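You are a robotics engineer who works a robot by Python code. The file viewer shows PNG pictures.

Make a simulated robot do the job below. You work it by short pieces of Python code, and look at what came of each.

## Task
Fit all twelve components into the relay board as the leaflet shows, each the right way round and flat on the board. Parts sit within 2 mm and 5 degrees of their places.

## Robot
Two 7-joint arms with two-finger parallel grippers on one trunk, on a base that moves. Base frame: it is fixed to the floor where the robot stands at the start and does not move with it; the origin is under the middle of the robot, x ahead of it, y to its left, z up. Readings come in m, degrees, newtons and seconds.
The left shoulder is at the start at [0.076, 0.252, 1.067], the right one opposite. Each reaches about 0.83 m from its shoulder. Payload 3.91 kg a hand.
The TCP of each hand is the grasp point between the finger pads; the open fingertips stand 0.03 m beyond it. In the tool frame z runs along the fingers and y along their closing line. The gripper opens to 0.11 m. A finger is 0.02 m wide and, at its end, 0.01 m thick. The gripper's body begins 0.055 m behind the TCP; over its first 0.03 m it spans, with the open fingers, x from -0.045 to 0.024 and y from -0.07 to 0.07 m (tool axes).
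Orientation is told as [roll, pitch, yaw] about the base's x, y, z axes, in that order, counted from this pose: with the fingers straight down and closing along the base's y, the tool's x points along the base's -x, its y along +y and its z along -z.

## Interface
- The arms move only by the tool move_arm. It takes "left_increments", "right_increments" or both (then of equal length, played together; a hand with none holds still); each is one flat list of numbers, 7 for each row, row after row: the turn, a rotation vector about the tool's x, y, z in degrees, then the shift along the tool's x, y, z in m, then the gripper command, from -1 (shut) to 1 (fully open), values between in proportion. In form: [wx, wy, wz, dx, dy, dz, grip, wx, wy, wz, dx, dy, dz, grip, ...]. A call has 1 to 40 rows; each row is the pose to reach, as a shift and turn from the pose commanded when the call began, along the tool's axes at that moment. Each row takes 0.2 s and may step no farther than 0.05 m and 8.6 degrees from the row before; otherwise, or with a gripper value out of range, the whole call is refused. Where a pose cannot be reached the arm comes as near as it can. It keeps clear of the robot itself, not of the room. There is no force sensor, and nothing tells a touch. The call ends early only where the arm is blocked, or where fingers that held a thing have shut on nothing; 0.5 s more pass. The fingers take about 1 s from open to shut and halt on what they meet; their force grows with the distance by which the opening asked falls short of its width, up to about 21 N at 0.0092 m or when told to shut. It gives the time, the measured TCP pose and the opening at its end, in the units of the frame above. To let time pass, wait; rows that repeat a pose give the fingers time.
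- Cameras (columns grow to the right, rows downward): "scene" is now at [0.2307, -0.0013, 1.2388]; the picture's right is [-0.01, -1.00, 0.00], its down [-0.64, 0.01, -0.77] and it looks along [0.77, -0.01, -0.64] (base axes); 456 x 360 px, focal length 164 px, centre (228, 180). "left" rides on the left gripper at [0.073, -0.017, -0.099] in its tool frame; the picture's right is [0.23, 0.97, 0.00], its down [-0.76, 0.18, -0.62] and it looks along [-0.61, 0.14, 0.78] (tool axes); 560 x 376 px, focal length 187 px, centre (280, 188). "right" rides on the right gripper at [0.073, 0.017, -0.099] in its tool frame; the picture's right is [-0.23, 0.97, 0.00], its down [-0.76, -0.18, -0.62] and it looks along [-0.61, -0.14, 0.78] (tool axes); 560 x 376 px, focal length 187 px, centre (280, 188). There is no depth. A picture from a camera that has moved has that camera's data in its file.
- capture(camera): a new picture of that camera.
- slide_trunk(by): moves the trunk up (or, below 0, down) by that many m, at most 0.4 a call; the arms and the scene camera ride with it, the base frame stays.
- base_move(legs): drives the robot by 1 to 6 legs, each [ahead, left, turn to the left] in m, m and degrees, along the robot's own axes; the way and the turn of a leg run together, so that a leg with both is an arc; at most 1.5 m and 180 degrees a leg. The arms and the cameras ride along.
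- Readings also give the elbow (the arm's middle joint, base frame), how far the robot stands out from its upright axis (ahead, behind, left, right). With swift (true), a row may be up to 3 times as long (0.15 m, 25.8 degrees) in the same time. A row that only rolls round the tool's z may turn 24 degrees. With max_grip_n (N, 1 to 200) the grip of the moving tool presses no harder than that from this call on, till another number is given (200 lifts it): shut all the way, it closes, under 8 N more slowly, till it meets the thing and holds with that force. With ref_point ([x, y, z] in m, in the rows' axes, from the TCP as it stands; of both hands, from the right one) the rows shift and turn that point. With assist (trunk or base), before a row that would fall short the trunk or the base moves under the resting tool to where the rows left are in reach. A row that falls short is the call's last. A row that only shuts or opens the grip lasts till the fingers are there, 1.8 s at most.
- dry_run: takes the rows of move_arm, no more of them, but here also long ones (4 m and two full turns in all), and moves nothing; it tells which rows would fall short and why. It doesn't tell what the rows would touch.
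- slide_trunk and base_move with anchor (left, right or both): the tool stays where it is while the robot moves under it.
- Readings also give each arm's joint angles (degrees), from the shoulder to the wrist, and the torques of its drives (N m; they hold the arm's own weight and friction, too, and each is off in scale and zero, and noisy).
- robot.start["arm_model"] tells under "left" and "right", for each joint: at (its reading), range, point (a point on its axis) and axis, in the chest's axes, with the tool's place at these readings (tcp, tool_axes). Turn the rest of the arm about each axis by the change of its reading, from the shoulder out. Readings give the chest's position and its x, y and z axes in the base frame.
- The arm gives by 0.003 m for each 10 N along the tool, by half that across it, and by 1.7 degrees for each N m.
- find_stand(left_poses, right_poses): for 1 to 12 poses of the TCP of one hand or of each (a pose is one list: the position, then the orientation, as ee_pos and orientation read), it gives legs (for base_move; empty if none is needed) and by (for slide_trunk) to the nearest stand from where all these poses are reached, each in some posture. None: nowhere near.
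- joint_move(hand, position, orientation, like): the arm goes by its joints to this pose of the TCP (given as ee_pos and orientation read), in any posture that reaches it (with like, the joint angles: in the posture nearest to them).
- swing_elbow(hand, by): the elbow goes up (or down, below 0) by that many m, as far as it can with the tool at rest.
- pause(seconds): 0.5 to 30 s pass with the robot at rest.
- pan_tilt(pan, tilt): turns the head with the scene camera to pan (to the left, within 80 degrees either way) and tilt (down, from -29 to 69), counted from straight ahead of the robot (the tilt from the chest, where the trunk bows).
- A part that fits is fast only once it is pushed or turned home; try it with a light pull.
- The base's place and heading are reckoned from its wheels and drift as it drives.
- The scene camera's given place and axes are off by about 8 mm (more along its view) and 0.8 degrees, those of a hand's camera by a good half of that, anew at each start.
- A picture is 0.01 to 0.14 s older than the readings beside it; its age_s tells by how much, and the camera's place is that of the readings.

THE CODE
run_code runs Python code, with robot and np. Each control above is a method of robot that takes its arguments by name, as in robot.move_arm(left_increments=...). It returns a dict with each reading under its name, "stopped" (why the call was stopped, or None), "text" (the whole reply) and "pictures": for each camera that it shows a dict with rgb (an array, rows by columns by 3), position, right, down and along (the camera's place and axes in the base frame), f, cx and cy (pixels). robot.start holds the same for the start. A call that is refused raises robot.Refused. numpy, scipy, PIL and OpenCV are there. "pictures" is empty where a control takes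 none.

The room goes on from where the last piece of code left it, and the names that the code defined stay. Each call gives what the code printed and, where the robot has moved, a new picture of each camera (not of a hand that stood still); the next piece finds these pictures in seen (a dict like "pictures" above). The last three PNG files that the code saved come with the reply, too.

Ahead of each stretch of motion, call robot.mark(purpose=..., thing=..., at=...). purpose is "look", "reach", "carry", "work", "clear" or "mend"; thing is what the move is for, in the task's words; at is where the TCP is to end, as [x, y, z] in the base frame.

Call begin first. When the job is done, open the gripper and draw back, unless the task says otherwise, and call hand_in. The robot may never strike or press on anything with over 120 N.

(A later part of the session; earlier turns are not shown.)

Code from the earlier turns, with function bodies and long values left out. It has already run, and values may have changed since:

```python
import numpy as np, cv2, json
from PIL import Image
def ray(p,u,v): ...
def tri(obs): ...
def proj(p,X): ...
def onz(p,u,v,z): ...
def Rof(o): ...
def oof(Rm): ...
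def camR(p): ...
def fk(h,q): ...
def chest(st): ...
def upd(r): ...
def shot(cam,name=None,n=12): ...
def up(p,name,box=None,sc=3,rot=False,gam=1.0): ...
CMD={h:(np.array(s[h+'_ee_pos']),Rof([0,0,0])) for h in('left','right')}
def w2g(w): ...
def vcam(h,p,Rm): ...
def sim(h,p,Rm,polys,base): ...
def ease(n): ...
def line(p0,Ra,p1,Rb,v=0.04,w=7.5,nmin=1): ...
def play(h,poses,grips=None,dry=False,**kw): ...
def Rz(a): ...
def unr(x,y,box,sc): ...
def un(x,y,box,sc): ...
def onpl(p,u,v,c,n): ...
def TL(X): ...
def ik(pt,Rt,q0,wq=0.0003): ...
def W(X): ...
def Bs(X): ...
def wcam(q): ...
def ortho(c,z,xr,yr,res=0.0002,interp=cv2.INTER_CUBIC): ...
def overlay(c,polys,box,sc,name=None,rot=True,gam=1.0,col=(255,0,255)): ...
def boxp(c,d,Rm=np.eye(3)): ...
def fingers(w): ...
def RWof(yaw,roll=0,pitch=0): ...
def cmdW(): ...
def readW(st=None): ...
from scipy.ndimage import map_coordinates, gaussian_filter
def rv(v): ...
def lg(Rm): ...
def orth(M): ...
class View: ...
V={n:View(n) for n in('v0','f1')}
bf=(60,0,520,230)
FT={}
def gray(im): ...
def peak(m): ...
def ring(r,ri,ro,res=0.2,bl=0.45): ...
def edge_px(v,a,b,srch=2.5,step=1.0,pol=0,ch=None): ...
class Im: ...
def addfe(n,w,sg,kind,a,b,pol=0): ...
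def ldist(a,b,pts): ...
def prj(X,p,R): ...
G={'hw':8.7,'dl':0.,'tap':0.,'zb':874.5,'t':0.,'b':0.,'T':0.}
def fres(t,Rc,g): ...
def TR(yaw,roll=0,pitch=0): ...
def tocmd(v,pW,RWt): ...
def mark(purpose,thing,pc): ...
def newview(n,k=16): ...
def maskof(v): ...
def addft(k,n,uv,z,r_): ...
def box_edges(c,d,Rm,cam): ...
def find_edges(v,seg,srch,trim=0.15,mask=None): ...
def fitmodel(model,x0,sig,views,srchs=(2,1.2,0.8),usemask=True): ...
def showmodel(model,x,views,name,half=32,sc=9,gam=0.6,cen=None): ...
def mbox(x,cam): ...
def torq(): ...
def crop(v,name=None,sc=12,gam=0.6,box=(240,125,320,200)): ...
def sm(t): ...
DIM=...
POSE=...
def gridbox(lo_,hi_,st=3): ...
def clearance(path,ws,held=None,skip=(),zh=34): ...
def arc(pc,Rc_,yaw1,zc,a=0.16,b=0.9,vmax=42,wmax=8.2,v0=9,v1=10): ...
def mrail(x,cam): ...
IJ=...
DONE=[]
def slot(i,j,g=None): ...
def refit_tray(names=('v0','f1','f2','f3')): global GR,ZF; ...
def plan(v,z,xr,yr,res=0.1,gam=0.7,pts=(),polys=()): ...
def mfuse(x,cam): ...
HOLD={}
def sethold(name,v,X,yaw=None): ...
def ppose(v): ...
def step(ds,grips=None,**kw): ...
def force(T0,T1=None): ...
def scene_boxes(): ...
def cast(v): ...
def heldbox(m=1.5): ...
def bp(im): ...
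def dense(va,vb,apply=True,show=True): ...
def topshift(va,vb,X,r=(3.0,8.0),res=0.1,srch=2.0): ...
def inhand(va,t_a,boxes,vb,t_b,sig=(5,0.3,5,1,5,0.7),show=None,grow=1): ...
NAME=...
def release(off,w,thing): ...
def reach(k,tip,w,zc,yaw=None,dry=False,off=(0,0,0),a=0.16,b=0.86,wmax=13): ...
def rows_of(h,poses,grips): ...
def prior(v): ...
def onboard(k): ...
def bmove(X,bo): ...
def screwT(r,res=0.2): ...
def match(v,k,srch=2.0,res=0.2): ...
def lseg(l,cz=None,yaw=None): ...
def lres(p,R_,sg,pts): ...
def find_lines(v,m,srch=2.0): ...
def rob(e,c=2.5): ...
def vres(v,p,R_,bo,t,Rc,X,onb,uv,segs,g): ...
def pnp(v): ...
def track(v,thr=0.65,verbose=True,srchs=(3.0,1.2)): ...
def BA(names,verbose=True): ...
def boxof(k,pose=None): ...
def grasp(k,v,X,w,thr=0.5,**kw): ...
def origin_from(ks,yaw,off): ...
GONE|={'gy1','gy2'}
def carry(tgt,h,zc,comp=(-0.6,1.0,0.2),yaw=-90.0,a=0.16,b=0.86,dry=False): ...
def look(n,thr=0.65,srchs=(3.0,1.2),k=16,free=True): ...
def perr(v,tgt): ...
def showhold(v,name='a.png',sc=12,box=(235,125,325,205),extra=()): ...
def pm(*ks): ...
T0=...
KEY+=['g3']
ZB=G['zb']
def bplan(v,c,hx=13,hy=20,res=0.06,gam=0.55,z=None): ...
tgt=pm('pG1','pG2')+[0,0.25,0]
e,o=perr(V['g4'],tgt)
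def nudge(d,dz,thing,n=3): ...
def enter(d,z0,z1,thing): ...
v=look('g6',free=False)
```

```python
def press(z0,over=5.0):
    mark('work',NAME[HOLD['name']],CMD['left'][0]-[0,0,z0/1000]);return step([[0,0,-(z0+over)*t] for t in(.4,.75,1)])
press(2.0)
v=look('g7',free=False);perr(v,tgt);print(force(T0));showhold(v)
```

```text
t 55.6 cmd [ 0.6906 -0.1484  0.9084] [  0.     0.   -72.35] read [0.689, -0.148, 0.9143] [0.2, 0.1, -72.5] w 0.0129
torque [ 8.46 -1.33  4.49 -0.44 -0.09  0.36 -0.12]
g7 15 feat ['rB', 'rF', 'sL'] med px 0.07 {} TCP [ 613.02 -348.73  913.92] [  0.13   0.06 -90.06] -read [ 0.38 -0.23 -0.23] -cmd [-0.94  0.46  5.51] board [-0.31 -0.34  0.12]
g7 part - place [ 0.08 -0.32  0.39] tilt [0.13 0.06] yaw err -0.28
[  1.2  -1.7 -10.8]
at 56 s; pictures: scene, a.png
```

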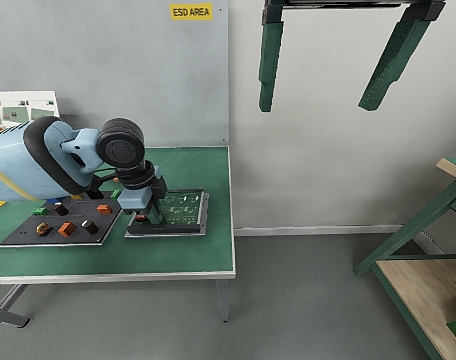

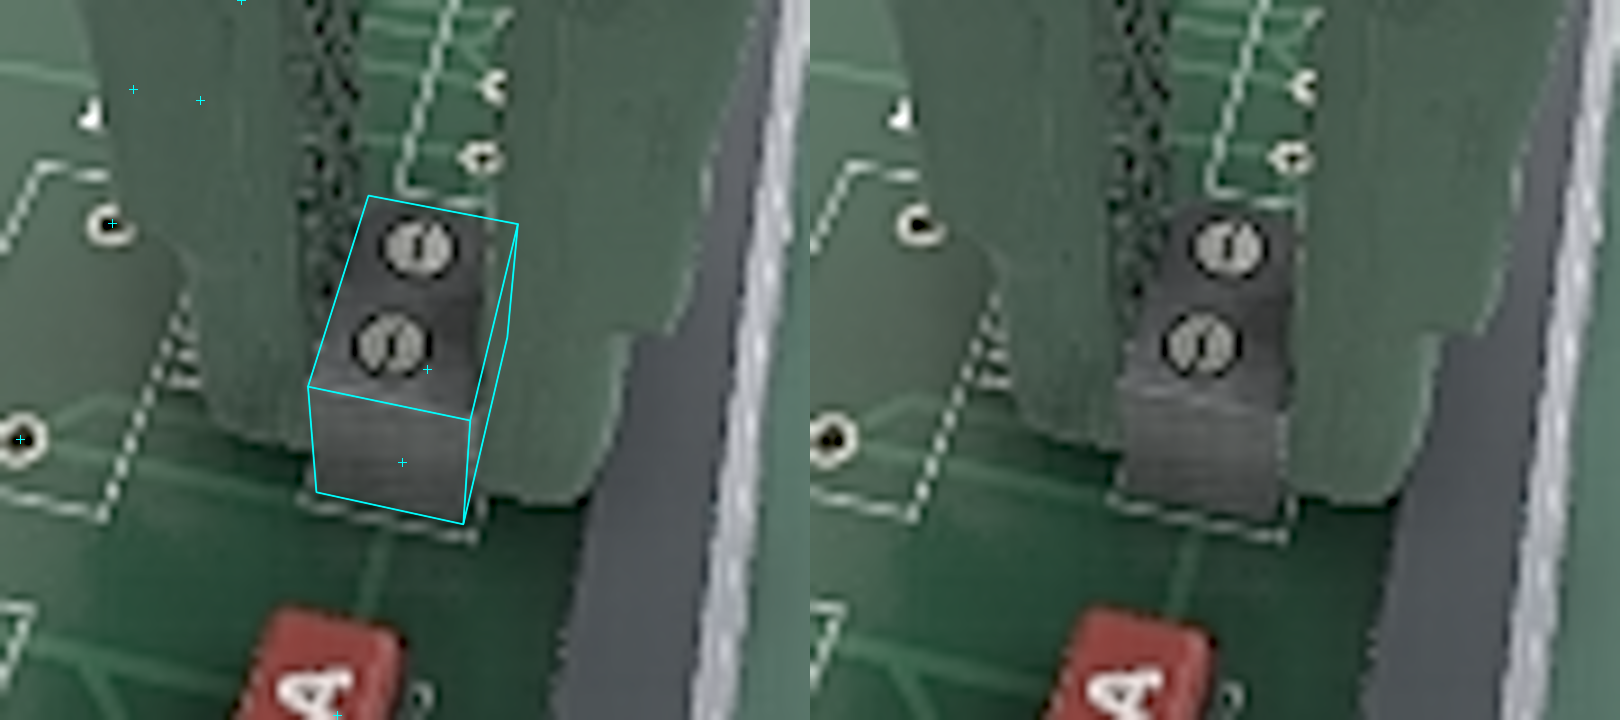

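```python
step([[0,0,3],[0,0,5.3],[0,0,6.4],[0,0,7.1]])
v=look('g8',free=False);perr(v,tgt);print(force(T0));dense(V['g7'],v);perr(v,tgt);showhold(v)
```

```text
t 56.5 cmd [ 0.6906 -0.1484  0.9155] [  0.     0.   -72.35] read [0.689, -0.1472, 0.9158] [0.0, 0.2, -72.5] w 0.0129
torque [12.64 -1.39  8.19 -0.93  0.05 -0.11 -0.12]
g8 15 feat ['rB', 'rF', 'sL'] med px 0.09 {} TCP [ 613.08 -348.73  914.95] [ -0.08   0.17 -90.08] -read [ 0.12 -0.43  0.3 ] -cmd [-0.89  0.46 -0.56] board [-0.34 -0.33  0.11]
g8 part - place [ 0.02 -0.26  1.42] tilt [-0.08  0.17] yaw err -0.29
[ 1.1 -1.5 -0.2]
  dense g7 g8 23935 rms 0.021 TCP-cmd [-0.85  0.44 -0.63]
g8 part - place [ 0.06 -0.28  1.35] tilt [-0.07  0.17] yaw err -0.29
at 57 s; pictures: scene, a.png
```

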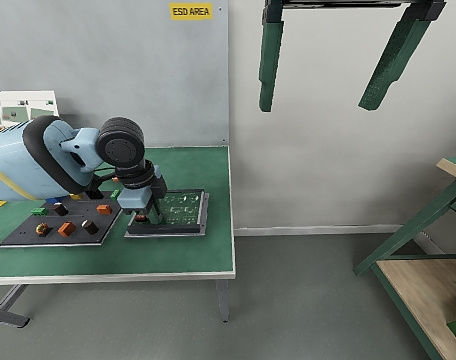

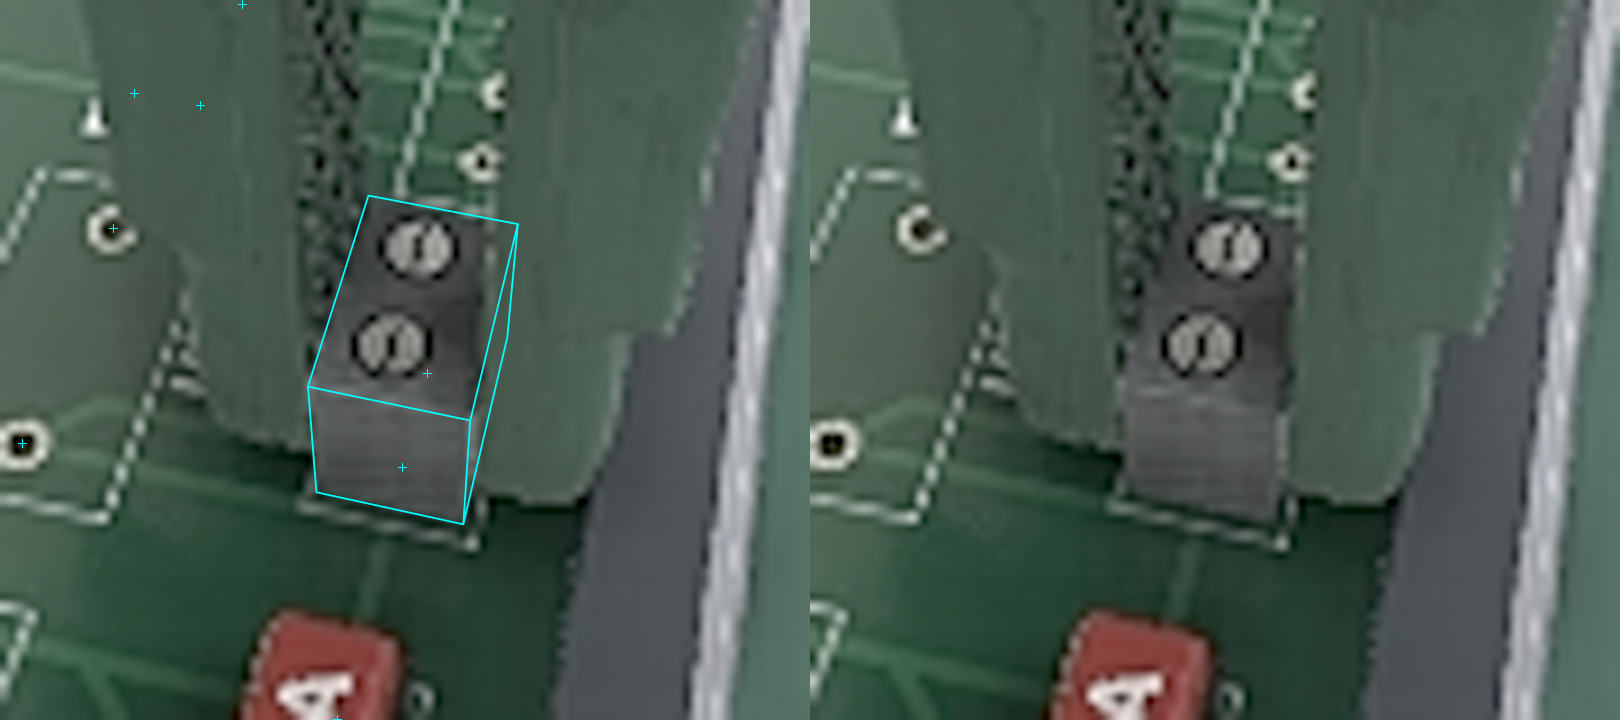

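```python
step([[0,0,z] for z in(3,6,4.2,2.4,0.6,-2,-5)])
v=look('g9',free=False);e,o=perr(v,tgt);print(force(T0));showhold(v)
```

```text
t 58.2 cmd [ 0.6906 -0.1484  0.9105] [  0.     0.   -72.35] read [0.6884, -0.1488, 0.9133] [0.2, 0.1, -72.5] w 0.0129
torque [10.06 -1.3   5.63 -0.18  0.22  0.   -0.12]
g9 15 feat ['rB', 'rF', 'sL'] med px 0.07 {} TCP [ 612.61 -348.56  914.04] [  0.13   0.08 -90.04] -read [0.42 0.28 0.14] -cmd [-1.35  0.63  3.53] board [-0.35 -0.36  0.08]
g9 part - place [-0.31 -0.15  0.51] tilt [0.13 0.08] yaw err -0.22
[-0.7 -1.1 -6.4]
at 58 s; pictures: scene, a.png
```

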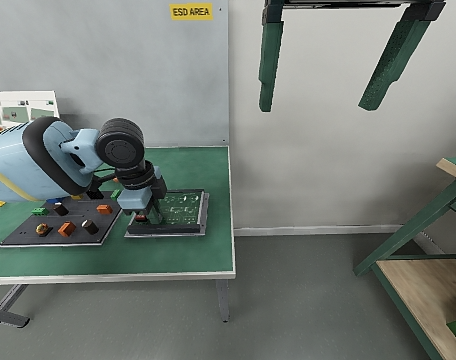

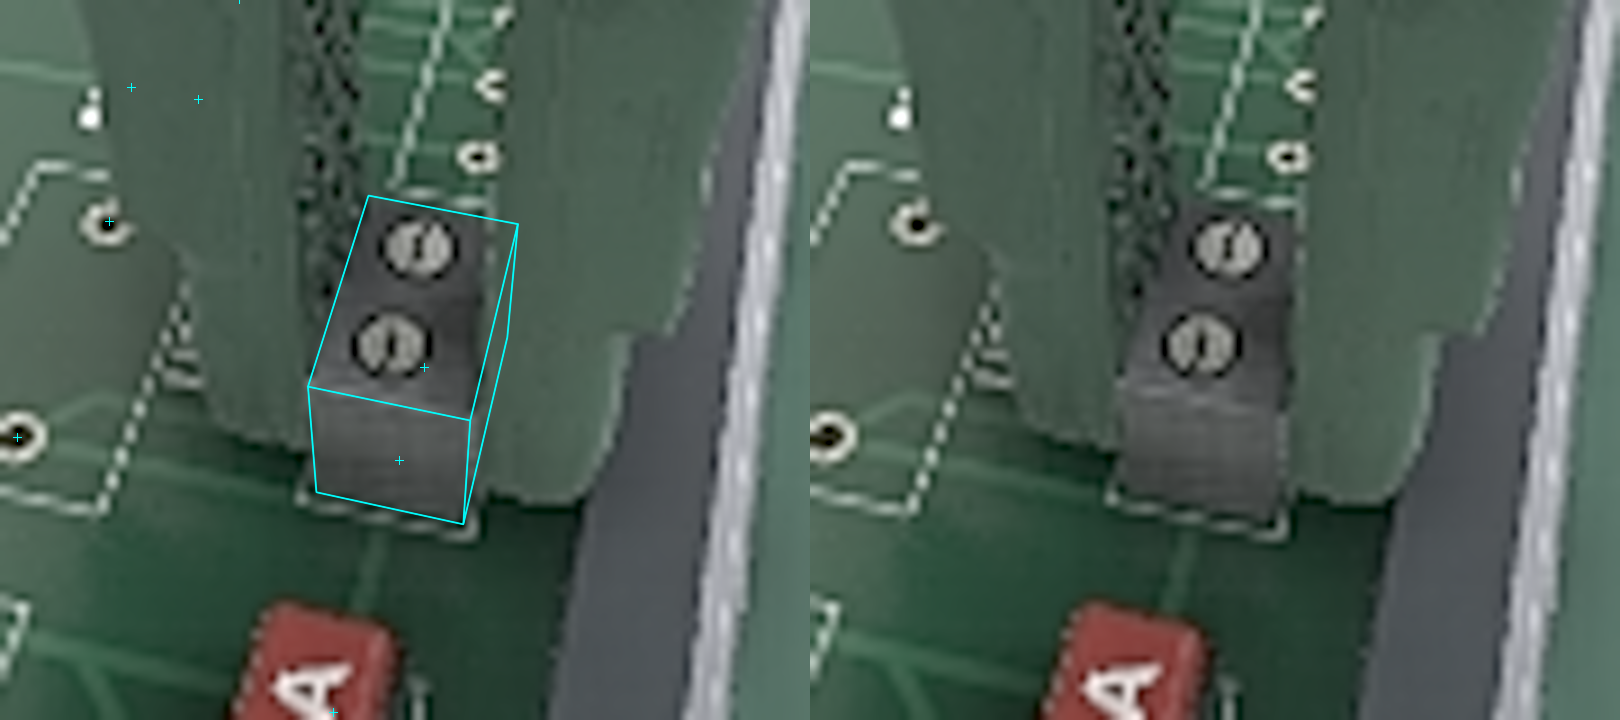

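```python
def finish(v,tgt,pads,wopen):
    k=HOLD['name'];off=(v.tcp()[0]-v.cp)[2];release(off,wopen,NAME[k])
    POSE[k]=(tgt.copy(),-90);DONE.append(k);HOLD['name']=None;GONE.update(pads)
finish(V['g9'],tgt,('pG1','pG2'),20);v=look('g10')
if reach('ga',8,30,950,yaw=-89.8,off=(0,-0.3,0),wmax=8.2):
    v=look('a1');shot('scene','s_a1');overlay(v.cam(),[[FT[k]['X']] for k in v.obs],(60,0,520,230),4,'a.png')
Image.fromarray(np.vstack([bplan(V[n],[613.5,-400],hx=15,hy=70,res=.08) for n in('v0','g10')])).save('b.png')
```

```text
t 58.9 cmd [ 0.6906 -0.1484  0.914 ] [  0.     0.   -72.35] read [0.6884, -0.1488, 0.9133] [0.1, 0.1, -72.5] w 0.0201
torque [12.23 -1.68  8.05 -1.02  0.01 -0.08 -0.13]
g10 15 feat ['rB', 'rF', 'sL'] med px 0.1 {} TCP [ 612.58 -348.52  914.07] [  0.01   0.08 -90.06] -read [0.37 0.3  0.13] -cmd [-1.38  0.67  0.02] board [-0.4  -0.36  0.04]
15 rows; clearance {'gy': 2.8, 'ga': 8.1, 'fuse': 18.1, 'bl': 9.2} every row is in reach
t 62.2 cmd [0.6245 0.2011 0.8981] [  0.    0.  -72.3] read [0.6253, 0.2003, 0.8982] [0.1, 0.1, -72.5] w 0.0301
[122.5, 69.2, -86.8, 77.8, 89.3, -93.6, -81.4]
a1 6 feat ['tF', 'tB'] med px 0.1 {} TCP [657.58   5.06 898.75] [  0.04   0.09 -90.05] -read [ 1.56  0.98 -0.06] -cmd [1.54 0.99 0.61] board [0. 0. 0.]
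at 62 s; pictures: scene, left, a.png, b.png
```

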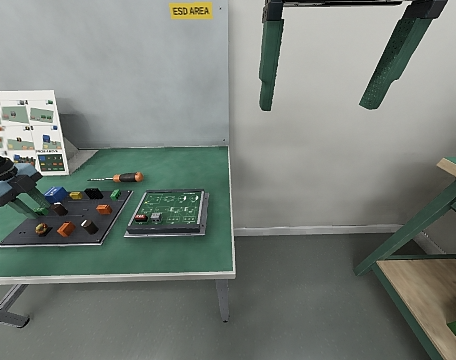

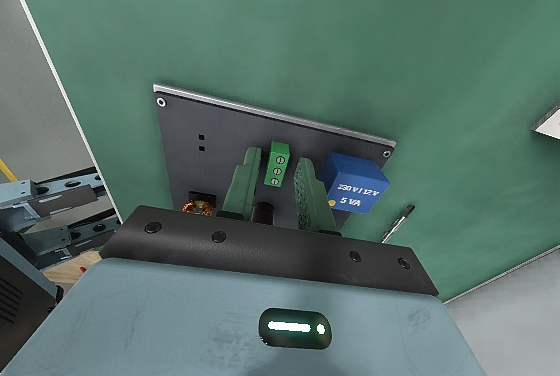

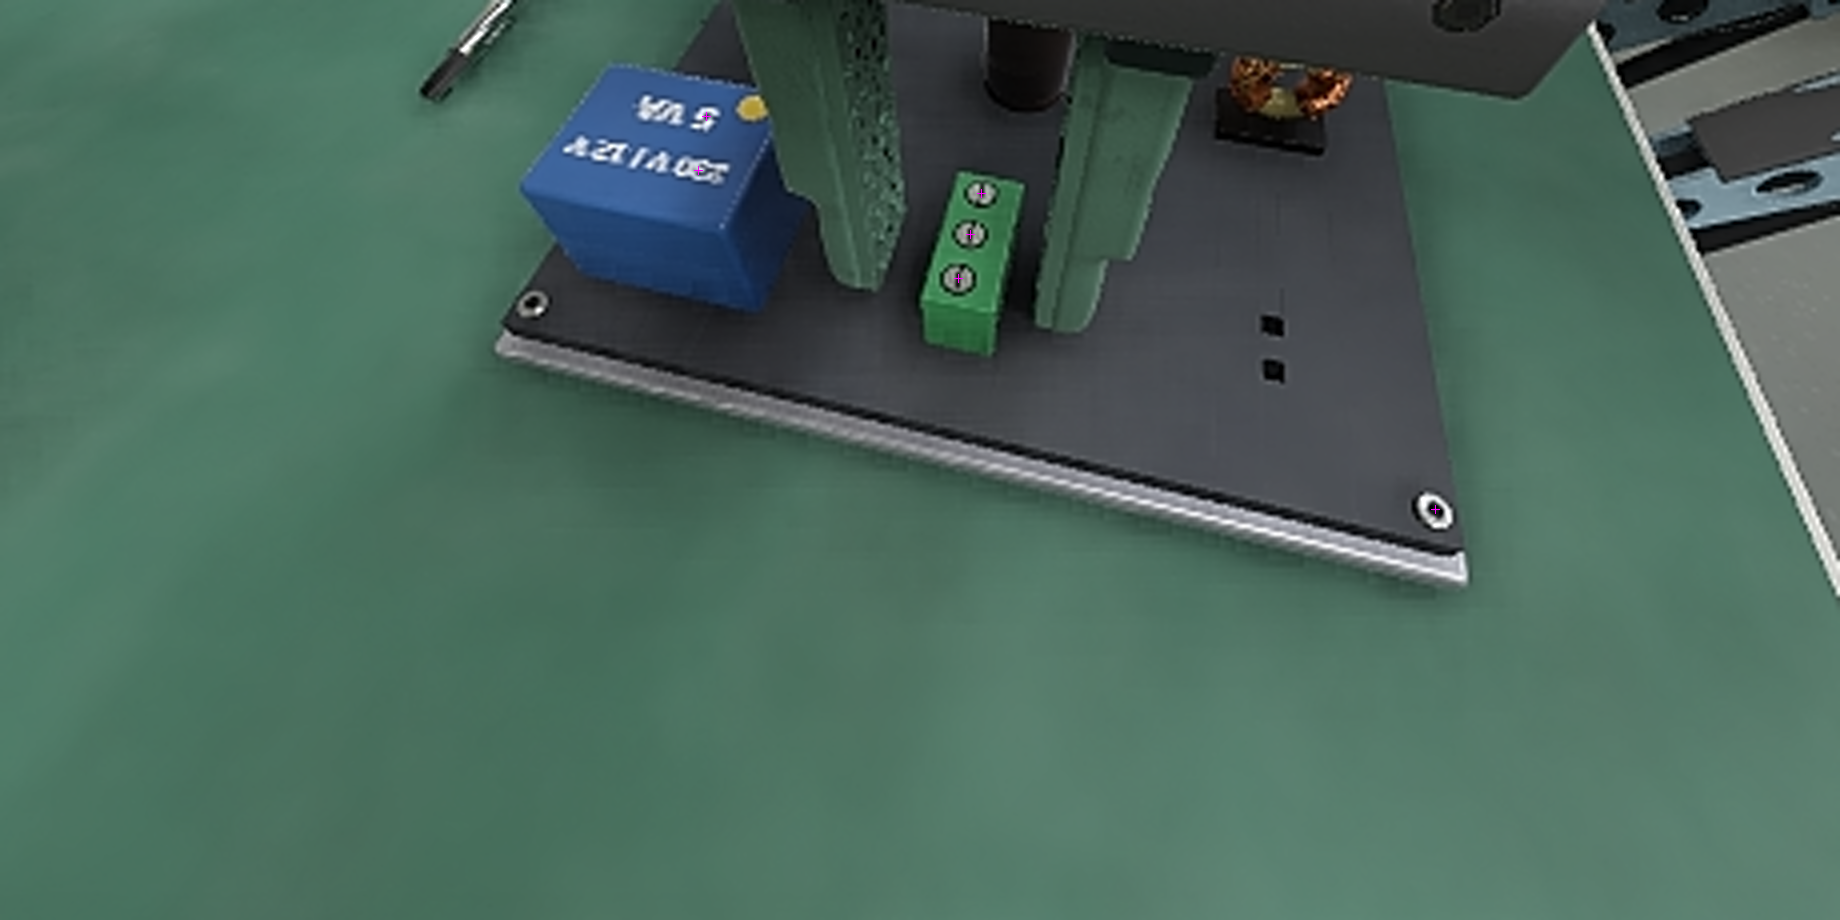

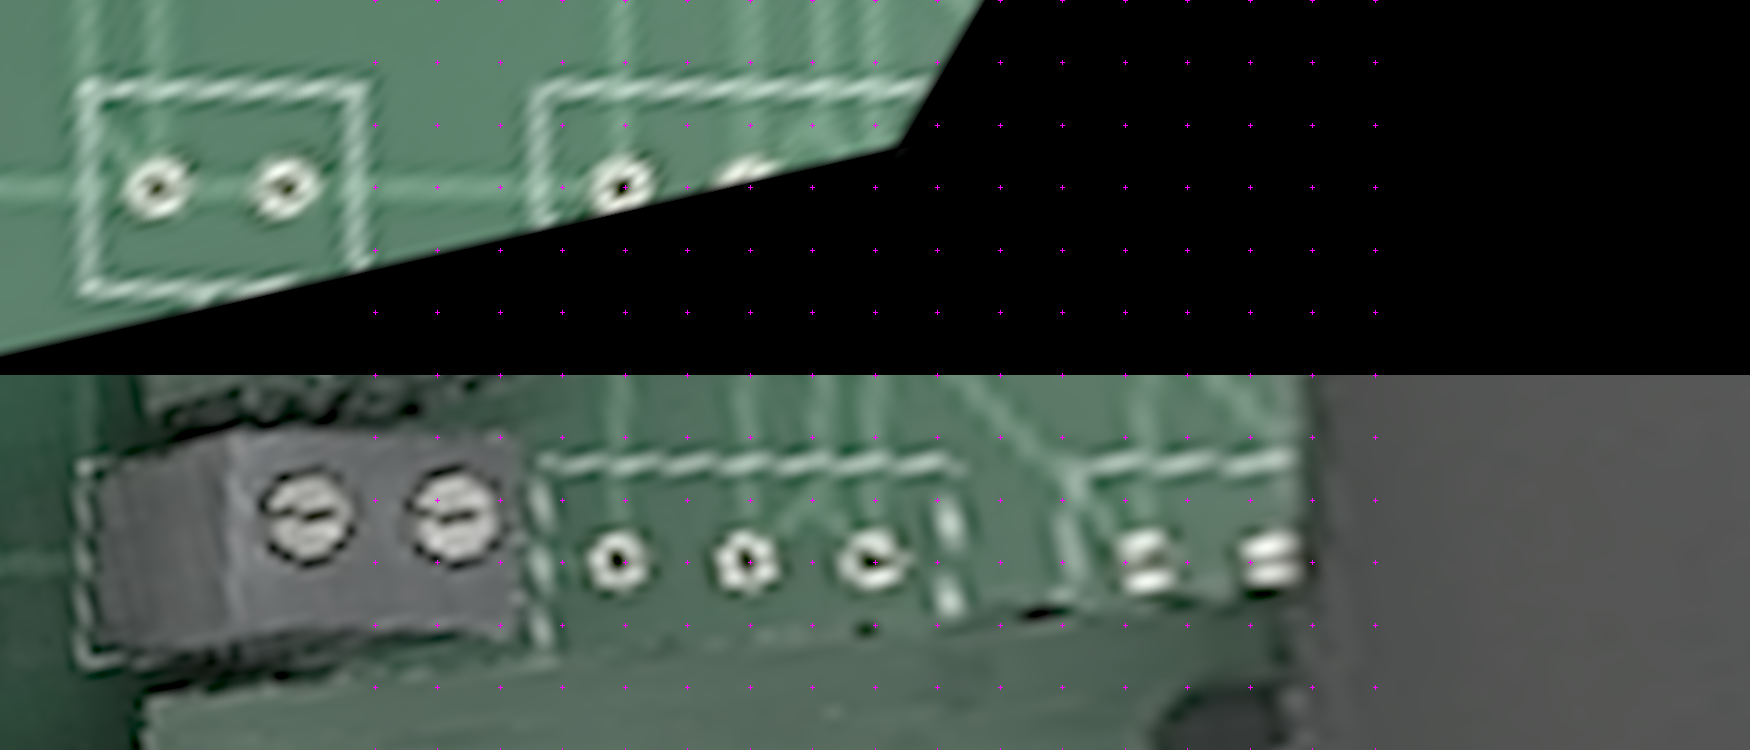

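```python
_match=match
def match(v,k,srch=2.0,res=0.2):
    if not k.startswith('h_'): return _match(v,k,srch,res)
    f=FT[k];X=f['X'];r_=f['r'];uv=v.pr(X+np.array([[r_,r_,0],[r_,-r_,0],[-r_,r_,0],[-r_,-r_,0]]))
    if ((X-v.p)@v.R)[2]<20 or uv.min()<1 or uv[:,0].max()>559 or uv[:,1].max()>370: return None
    n=int(round(r_/res));g=np.abs(np.arange(-n,n+1)*res);T=gaussian_filter(np.where(np.maximum(*np.meshgrid(g,g))<1.7,5.,60.),2).astype(np.float32)
    m=cv2.matchTemplate(gray(v.patch(X,r_+srch,res)),T,cv2.TM_CCOEFF_NORMED);i,j,sc=peak(m);c=(m.shape[0]-1)/2;d=np.array([-(i-c)*res,-(j-c)*res,0]);return v.pr(X+d),sc,d
PINS={'fuse':[(-11,0),(11,0)],'gy':[(-5.08,0),(5.08,0)],'ga':[(-10.16,0),(0,0),(10.16,0)],'gb':[(-10.16,0),(0,0),(10.16,0)],'ye':[(-11.25,0),(11.25,0)]}
TY={'gy':90,'ch':0,'oa':-180,'cb':90,'ga':-90,'ca':0,'fuse':0,'ob':90,'bl':0,'ye':90,'hs':90,'gb':0}
def addholes(k,since):
    for i,(a,b) in enumerate(PINS[k]): FT['h_%s%d'%(k,i)]=dict(X=slot(*IJ[k])+Rz(TY[k])@[a,b,0],r=3.0,since=since)
addholes('fuse',19);addholes('gy',50)
for i,y in enumerate((-379.45,-389.65,-399.8)): FT['pX%d'%(i+1)]=dict(X=np.array([613.6,y,ZB]),r=3)
for i,y in enumerate((-421.6,-431.7,-441.85)): FT['pZ%d'%(i+1)]=dict(X=np.array([613.65,y,ZB]),r=3)
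addft('sBL','a1',unr(532,303,bf,4),FT['sFL']['X'][2],3.5)
def forceobs(v,ks,thr=0.6,srch=1.2):
    for k in ks:
        o=match(v,k,srch);print(v.name,k,None if o is None else (round(float(o[1]),2),o[2][:2].round(2)))
        if o and o[1]>thr: v.obs[k]=o[0]
track(V['a1']);forceobs(V['a1'],['ga3']);forceobs(V['g10'],['pX1','pX2','pX3']);FT['gb1']['X']=2*FT['gb2']['X']-FT['gb3']['X'];V['v0'].obs.pop('gb1',0)
KEY+=['g10','a1'];BA(KEY,verbose=3);ZB=G['zb']
print({k:FT[k]['X'].round(2) for k in FT if k[:2] in('h_','ga','pX')})
X=origin_from(('ga1','ga2','ga3'),-90,[0,1.0,18.9]);print(X)
grasp('ga',V['a1'],X,23)
def held(k,n,X,ks,va):
    GONE.update(ks);HOLD.update(name=k,t=(X-va.tcp()[0])@va.tcp()[1]);v=look(n,free=False);dense(va,v)
    ms=[match(v,f) for f in ks];ms=[(round(float(m[1]),2),m[2]) for m in ms if m];print(ms);d=[m[1] for m in ms if m[0]>0.6]
    sethold(k,v,X+(np.mean(d,0) if d else 0));return v
DIM['ga']=DIM['gb']=(30.5,13.6,18.4)
v=held('ga','a2',X,('ga1','ga2','ga3'),V['a1']);showhold(v)
```

```text
a1 9 feat ['tF', 'tB'] med px 0.13 {} TCP [657.54   5.08 898.79] [  0.04   0.09 -90.04] -read [ 1.53  1.   -0.02] -cmd [1.5  1.02 0.65] board [0. 0. 0.]
a1 ga3 (0.67, array([-0.11, -0.06]))
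g10 pX1 (0.88, array([0.05, 0.02]))
g10 pX2 (0.87, array([ 0.05, -0.07]))
g10 pX3 (0.83, array([0.09, 0.16]))
HE t [  78.71  -17.02 -101.77] [0.2  0.16 0.31] rot [ 0.033 -0.444 -0.29 ]
{'hw': 9.82, 'dl': 0.44, 'tap': -0.36, 'zb': 877.8, 't': 0.12, 'b': 0.09, 'T': 0.14} {'tF': [562.8, 860.7], 'tB': [748.6, 860.8], 'tL': [34.7, 861.0], 'tR': [-212.5, 861.1], 'rB': [728.3, 879.6], 'rF': [584.4, 879.8], 'sL': [-283.6, 880.0]}
g3 15 px 0.05 lines 0.07 tcp-read [-0.11 -0.05 -0.15] [-0.02  0.02 -0.03] tcp-cmd [-0.55  0.84 -0.17] board [-0.36 -0.41  0.05]
g10 18 px 0.05 lines 0.05 tcp-read [0.27 0.25 0.15] [-0.02  0.   -0.02] tcp-cmd [-1.49  0.61  0.04] board [-0.38 -0.35  0.05]
a1 6 px 0.03 lines 0.04 tcp-read [ 1.1   0.23 -0.08] [ 0.01  0.01 -0.02] tcp-cmd [1.07 0.25 0.6 ] board [0. 0. 0.]
{'ga1': array([656.46,  14.14, 880.12]), 'ga2': array([656.46,   3.93, 880.15]), 'ga3': array([656.47,  -6.19, 880.17]), 'h_fuse0': array([ 645.19, -119.79,  860.7 ]), 'h_fuse1': array([ 667.19, -119.79,  860.7 ]), 'h_gy0': array([593.84,  -0.64, 860.7 ]), 'h_gy1': array([593.84,   9.52, 860.7 ]), 'pX1': array([ 613.52, -379.27,  877.8 ]), 'pX2': array([ 613.53, -389.55,  877.8 ]), 'pX3': array([ 613.57, -399.45,  877.8 ])}
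[655.4624   3.9586 861.2455]
offset [-1.65 -0.35  0.  ]
t 62.9 cmd [0.623  0.2003 0.8981] [  0.    0.  -72.3] read [0.6224, 0.2008, 0.8991] [0.1, 0.1, -72.5] w 0.0131
torque [10.44 -1.1   7.9  -0.51  0.01 -0.05 -0.15]
a2 7 feat ['tF', 'tB'] med px 0.26 {'sBL': 0.7} TCP [655.14   3.48 898.95] [  0.18   0.1  -90.06] -read [ 1.12 -0.62 -0.35] -cmd [ 0.75 -0.23  0.81] board [0. 0. 0.]
  dense a1 a2 14190 rms 0.028 TCP-cmd [ 0.79 -0.56  0.74]
[(0.45, array([-0.0898, -0.1672,  0.    ])), (0.71, array([-0.212 , -0.1573,  0.    ])), (0.66, array([-0.2631, -0.05  ,  0.    ]))]
hold {'name': 'ga', 't': array([ 0.6392, -0.0365, 37.6345]), 'dyaw': 0.0}
at 63 s; pictures: scene, left, a.png
```

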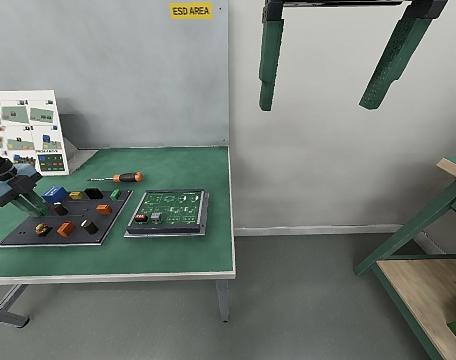

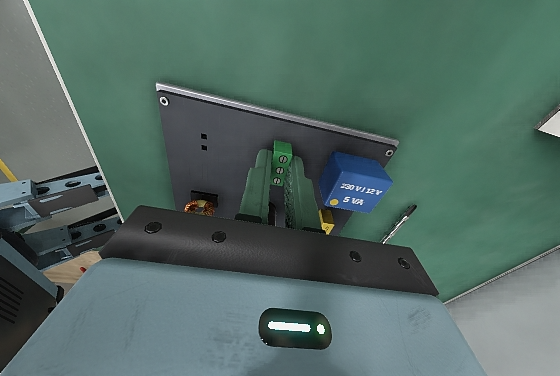

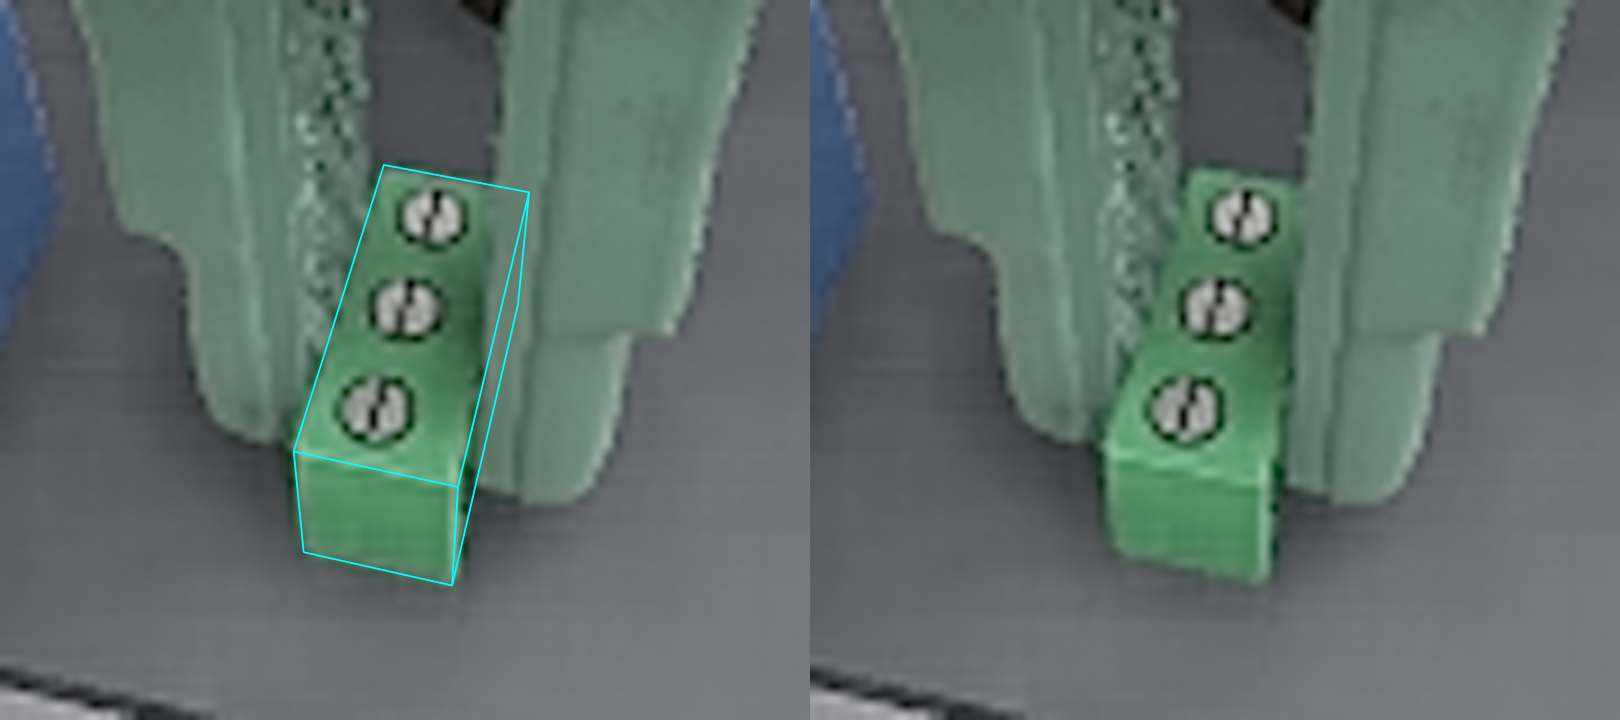

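```python
HOLD['t'][1]=0.05;BO=V['g10'].bo;tgt=pm('pX1','pX2','pX3')
if carry(bmove(tgt,BO),6.5,958,comp=(-0.7,0.85,0)):
    T0=torq();v=look('a3');perr(v,tgt);showhold(v)
```

```text
17 rows; clearance {'gy': 12.7, 'ca': 11.9, 'bl': 19.3} every row is in reach
t 66.7 cmd [ 0.7031 -0.1886  0.9219] [  0.     0.   -72.35] read [0.701, -0.189, 0.9238] [0.1, 0.1, -72.5] w 0.0131
[12.62 -1.68  8.16 -1.2  -0.06  0.05 -0.07] [126.1, 35.9, -87.7, 107.4, 94.7, -93.6, -18.2]
a3 18 feat ['rB', 'rF'] med px 0.08 {} TCP [ 612.41 -390.37  922.27] [ -0.     0.06 -90.08] -read [ 0.42  0.27 -0.66] -cmd [-1.41  0.93  0.34] board [-0.34 -0.23  0.06]
a3 part - place [-0.76  0.    6.84] tilt [-0.    0.06] yaw err -0.24
at 67 s; pictures: scene, left, a.png
```

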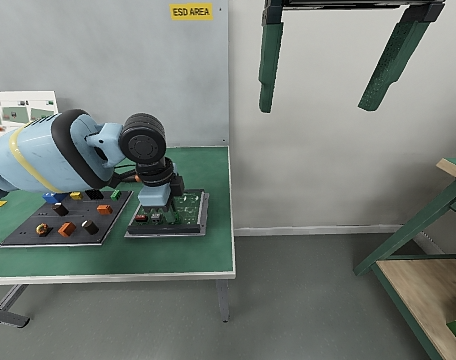

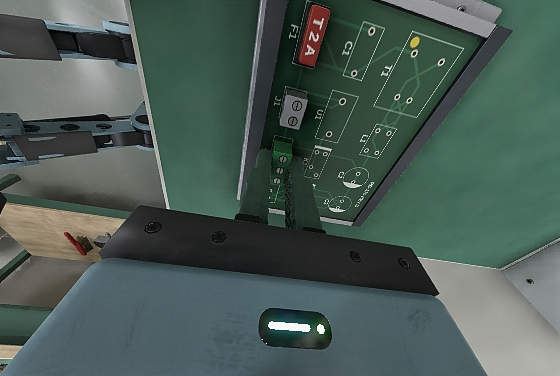

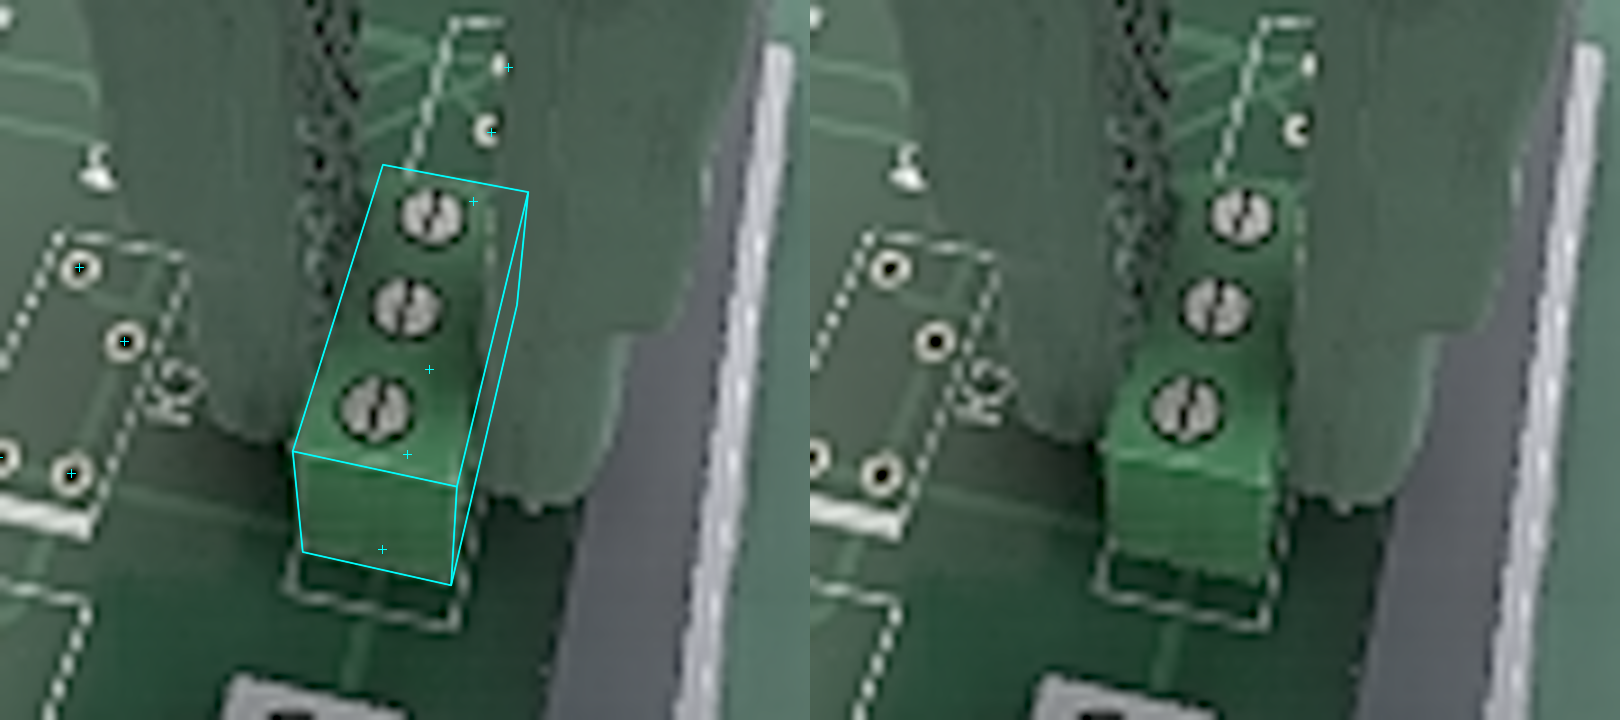

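```python
enter([0.55,0],6.8,2.0,NAME['ga'])
v=look('a4',free=False);e,o=perr(v,tgt);print(force(T0))
if e[2]<2.7:
    press(e[2],4.0);v=look('a5',free=False);e,o=perr(v,tgt);print(force(T0))
showhold(v)
```

```text
t 67.6 cmd [ 0.7036 -0.1884  0.9171] [  0.     0.   -72.35] read [0.7022, -0.188, 0.9158] [0.1, 0.1, -72.5] w 0.0131
torque [12.68 -0.57  8.25 -0.48  0.03  0.09 -0.1 ]
a4 17 feat ['rB', 'rF'] med px 0.08 {} TCP [ 613.36 -390.2   916.76] [  0.07   0.09 -90.04] -read [ 0.55 -0.07  0.22] -cmd [-1.02  1.11 -0.37] board [-0.18  0.06  0.06]
a4 part - place [ 0.07 -0.09  1.34] tilt [0.07 0.09] yaw err -0.2
[-2.2  2.3  1.3]
t 68.3 cmd [ 0.7036 -0.1884  0.9118] [  0.     0.   -72.35] read [0.7021, -0.1881, 0.9153] [0.3, 0.1, -72.5] w 0.0131
torque [10.07 -1.28  5.62 -0.79 -0.07  0.25 -0.12]
a5 17 feat ['rB', 'rF'] med px 0.11 {} TCP [ 613.23 -390.47  916.36] [  0.23   0.05 -90.04] -read [ 0.03  0.3  -0.29] -cmd [-1.14  0.84  4.57] board [-0.12 -0.25  0.08]
a5 part - place [-0.01 -0.06  0.93] tilt [0.23 0.05] yaw err -0.22
[-0.6  0.9 -6.4]
at 68 s; pictures: scene, left, a.png
```

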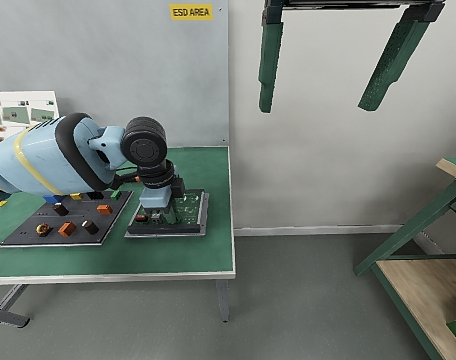

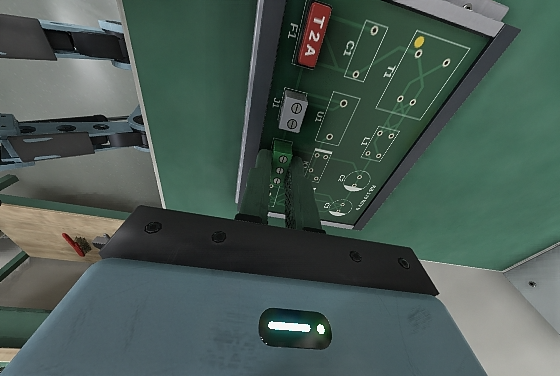

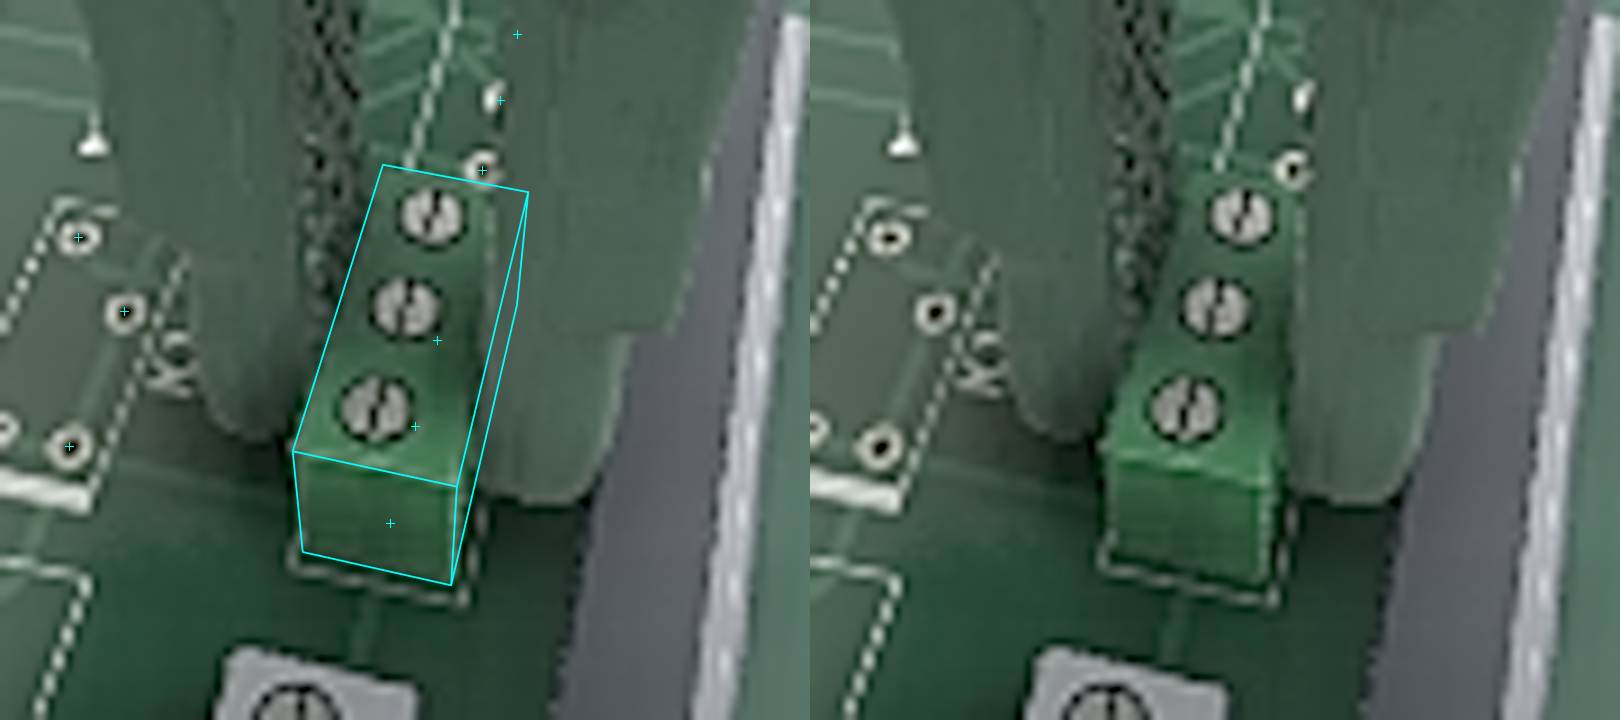

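```python
finish(V['a5'],tgt,('pX1','pX2','pX3'),20);v=look('a6');forceobs(v,['pZ1','pZ2','pZ3'])
if reach('gb',8,30,950,off=(0,0,-0.3),wmax=8.2):
    v=look('b1');shot('scene','s_b1');overlay(v.cam(),[[FT[k]['X']] for k in v.obs],(60,0,520,230),4,'a.png')
def triscrew(X0,names):
    FT['tmp']=dict(X=np.array(X0,float),r=4.2,screw=True)
    for it in range(3):
        ob=[];sc=[]
        for n in names:
            v=V[n];X_=FT['tmp']['X'].copy();FT['tmp']['X']=bmove(X_,v.bo);m=match(v,'tmp',1.6);d=FT['tmp']['X']-X_;FT['tmp']['X']=X_
            if m and m[1]>0.4: c=v.cam();c['position']=c['position']-d;ob.append((c,*m[0]));sc.append(round(float(m[1]),2))
        FT['tmp']['X'],e=tri(ob)
    return FT.pop('tmp')['X'],e
for s_ in(-1,1):
    X_,e=triscrew(POSE['gy'][0]+[1,s_*5.08,19.3],('g10','a3','a5','a6'));print((X_-pm('pG1','pG2')).round(2),e)
Image.fromarray(np.vstack([bplan(V[n],[650,-400],hx=50,hy=55,res=.13) for n in('a3','a6')])).save('b.png')
```

```text
t 69.0 cmd [ 0.7036 -0.1884  0.9164] [  0.     0.   -72.35] read [0.7024, -0.1879, 0.9169] [0.2, 0.1, -72.5] w 0.0202
torque [13.23 -0.29  8.24 -0.68  0.   -0.01 -0.11]
a6 19 feat ['rB', 'rF'] med px 0.11 {} TCP [ 613.2  -390.52  916.13] [  0.18   0.08 -90.03] -read [-0.09  0.24 -1.26] -cmd [-1.18  0.78 -0.23] board [-0.14 -0.2   0.09]
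a6 pZ1 (0.87, array([-0.26, -0.04]))
a6 pZ2 (0.85, array([-0.26, -0.36]))
a6 pZ3 (0.9, array([-0.25, -0.36]))
16 rows; clearance {'ga': 2.4, 'hs': 12.7, 'gb': 8.2} every row is in reach
t 72.6 cmd [0.7402 0.0423 0.8978] [ 0.    0.   17.75] read [0.7395, 0.0412, 0.8982] [0.1, 0.1, 17.6] w 0.0301
[125.2, 49.2, -91.3, 81.0, 91.8, -91.7, 31.9]
b1 19 feat ['tB', 'tL', 'tR', 'sL'] med px 0.13 {'gb1': 0.9, 'ob': 1.0, 'ca1': 0.9, 'h_fuse0': 0.9, 'h_fuse1': 0.7} TCP [ 718.67 -183.44  898.35] [0.2  0.07 0.09] -read [ 0.1  -0.49 -0.09] -cmd [ 0.03 -1.16  0.51] board [-0.13 -0.43  0.04]
Traceback (most recent call last):
  File "code64", line 15, in <module>
    X_,e=triscrew(POSE['gy'][0]+[1,s_*5.08,19.3],('g10','a3','a5','a6'));print((X_-pm('pG1','pG2')).round(2),e)
         ~~~~~~~~^^^^^^^^^^^^^^^^^^^^^^^^^^^^^^^^^^^^^^^^^^^^^^^^^^^^^^^
  File "code64", line 12, in triscrew
    FT['tmp']['X'],e=tri(ob)
                     ~~~^^^^
  File "code2", line 11, in tri
    X=np.linalg.solve(A,b)
numpy.linalg.LinAlgError: Singular matrix
at 73 s; pictures: scene, left, a.png
```

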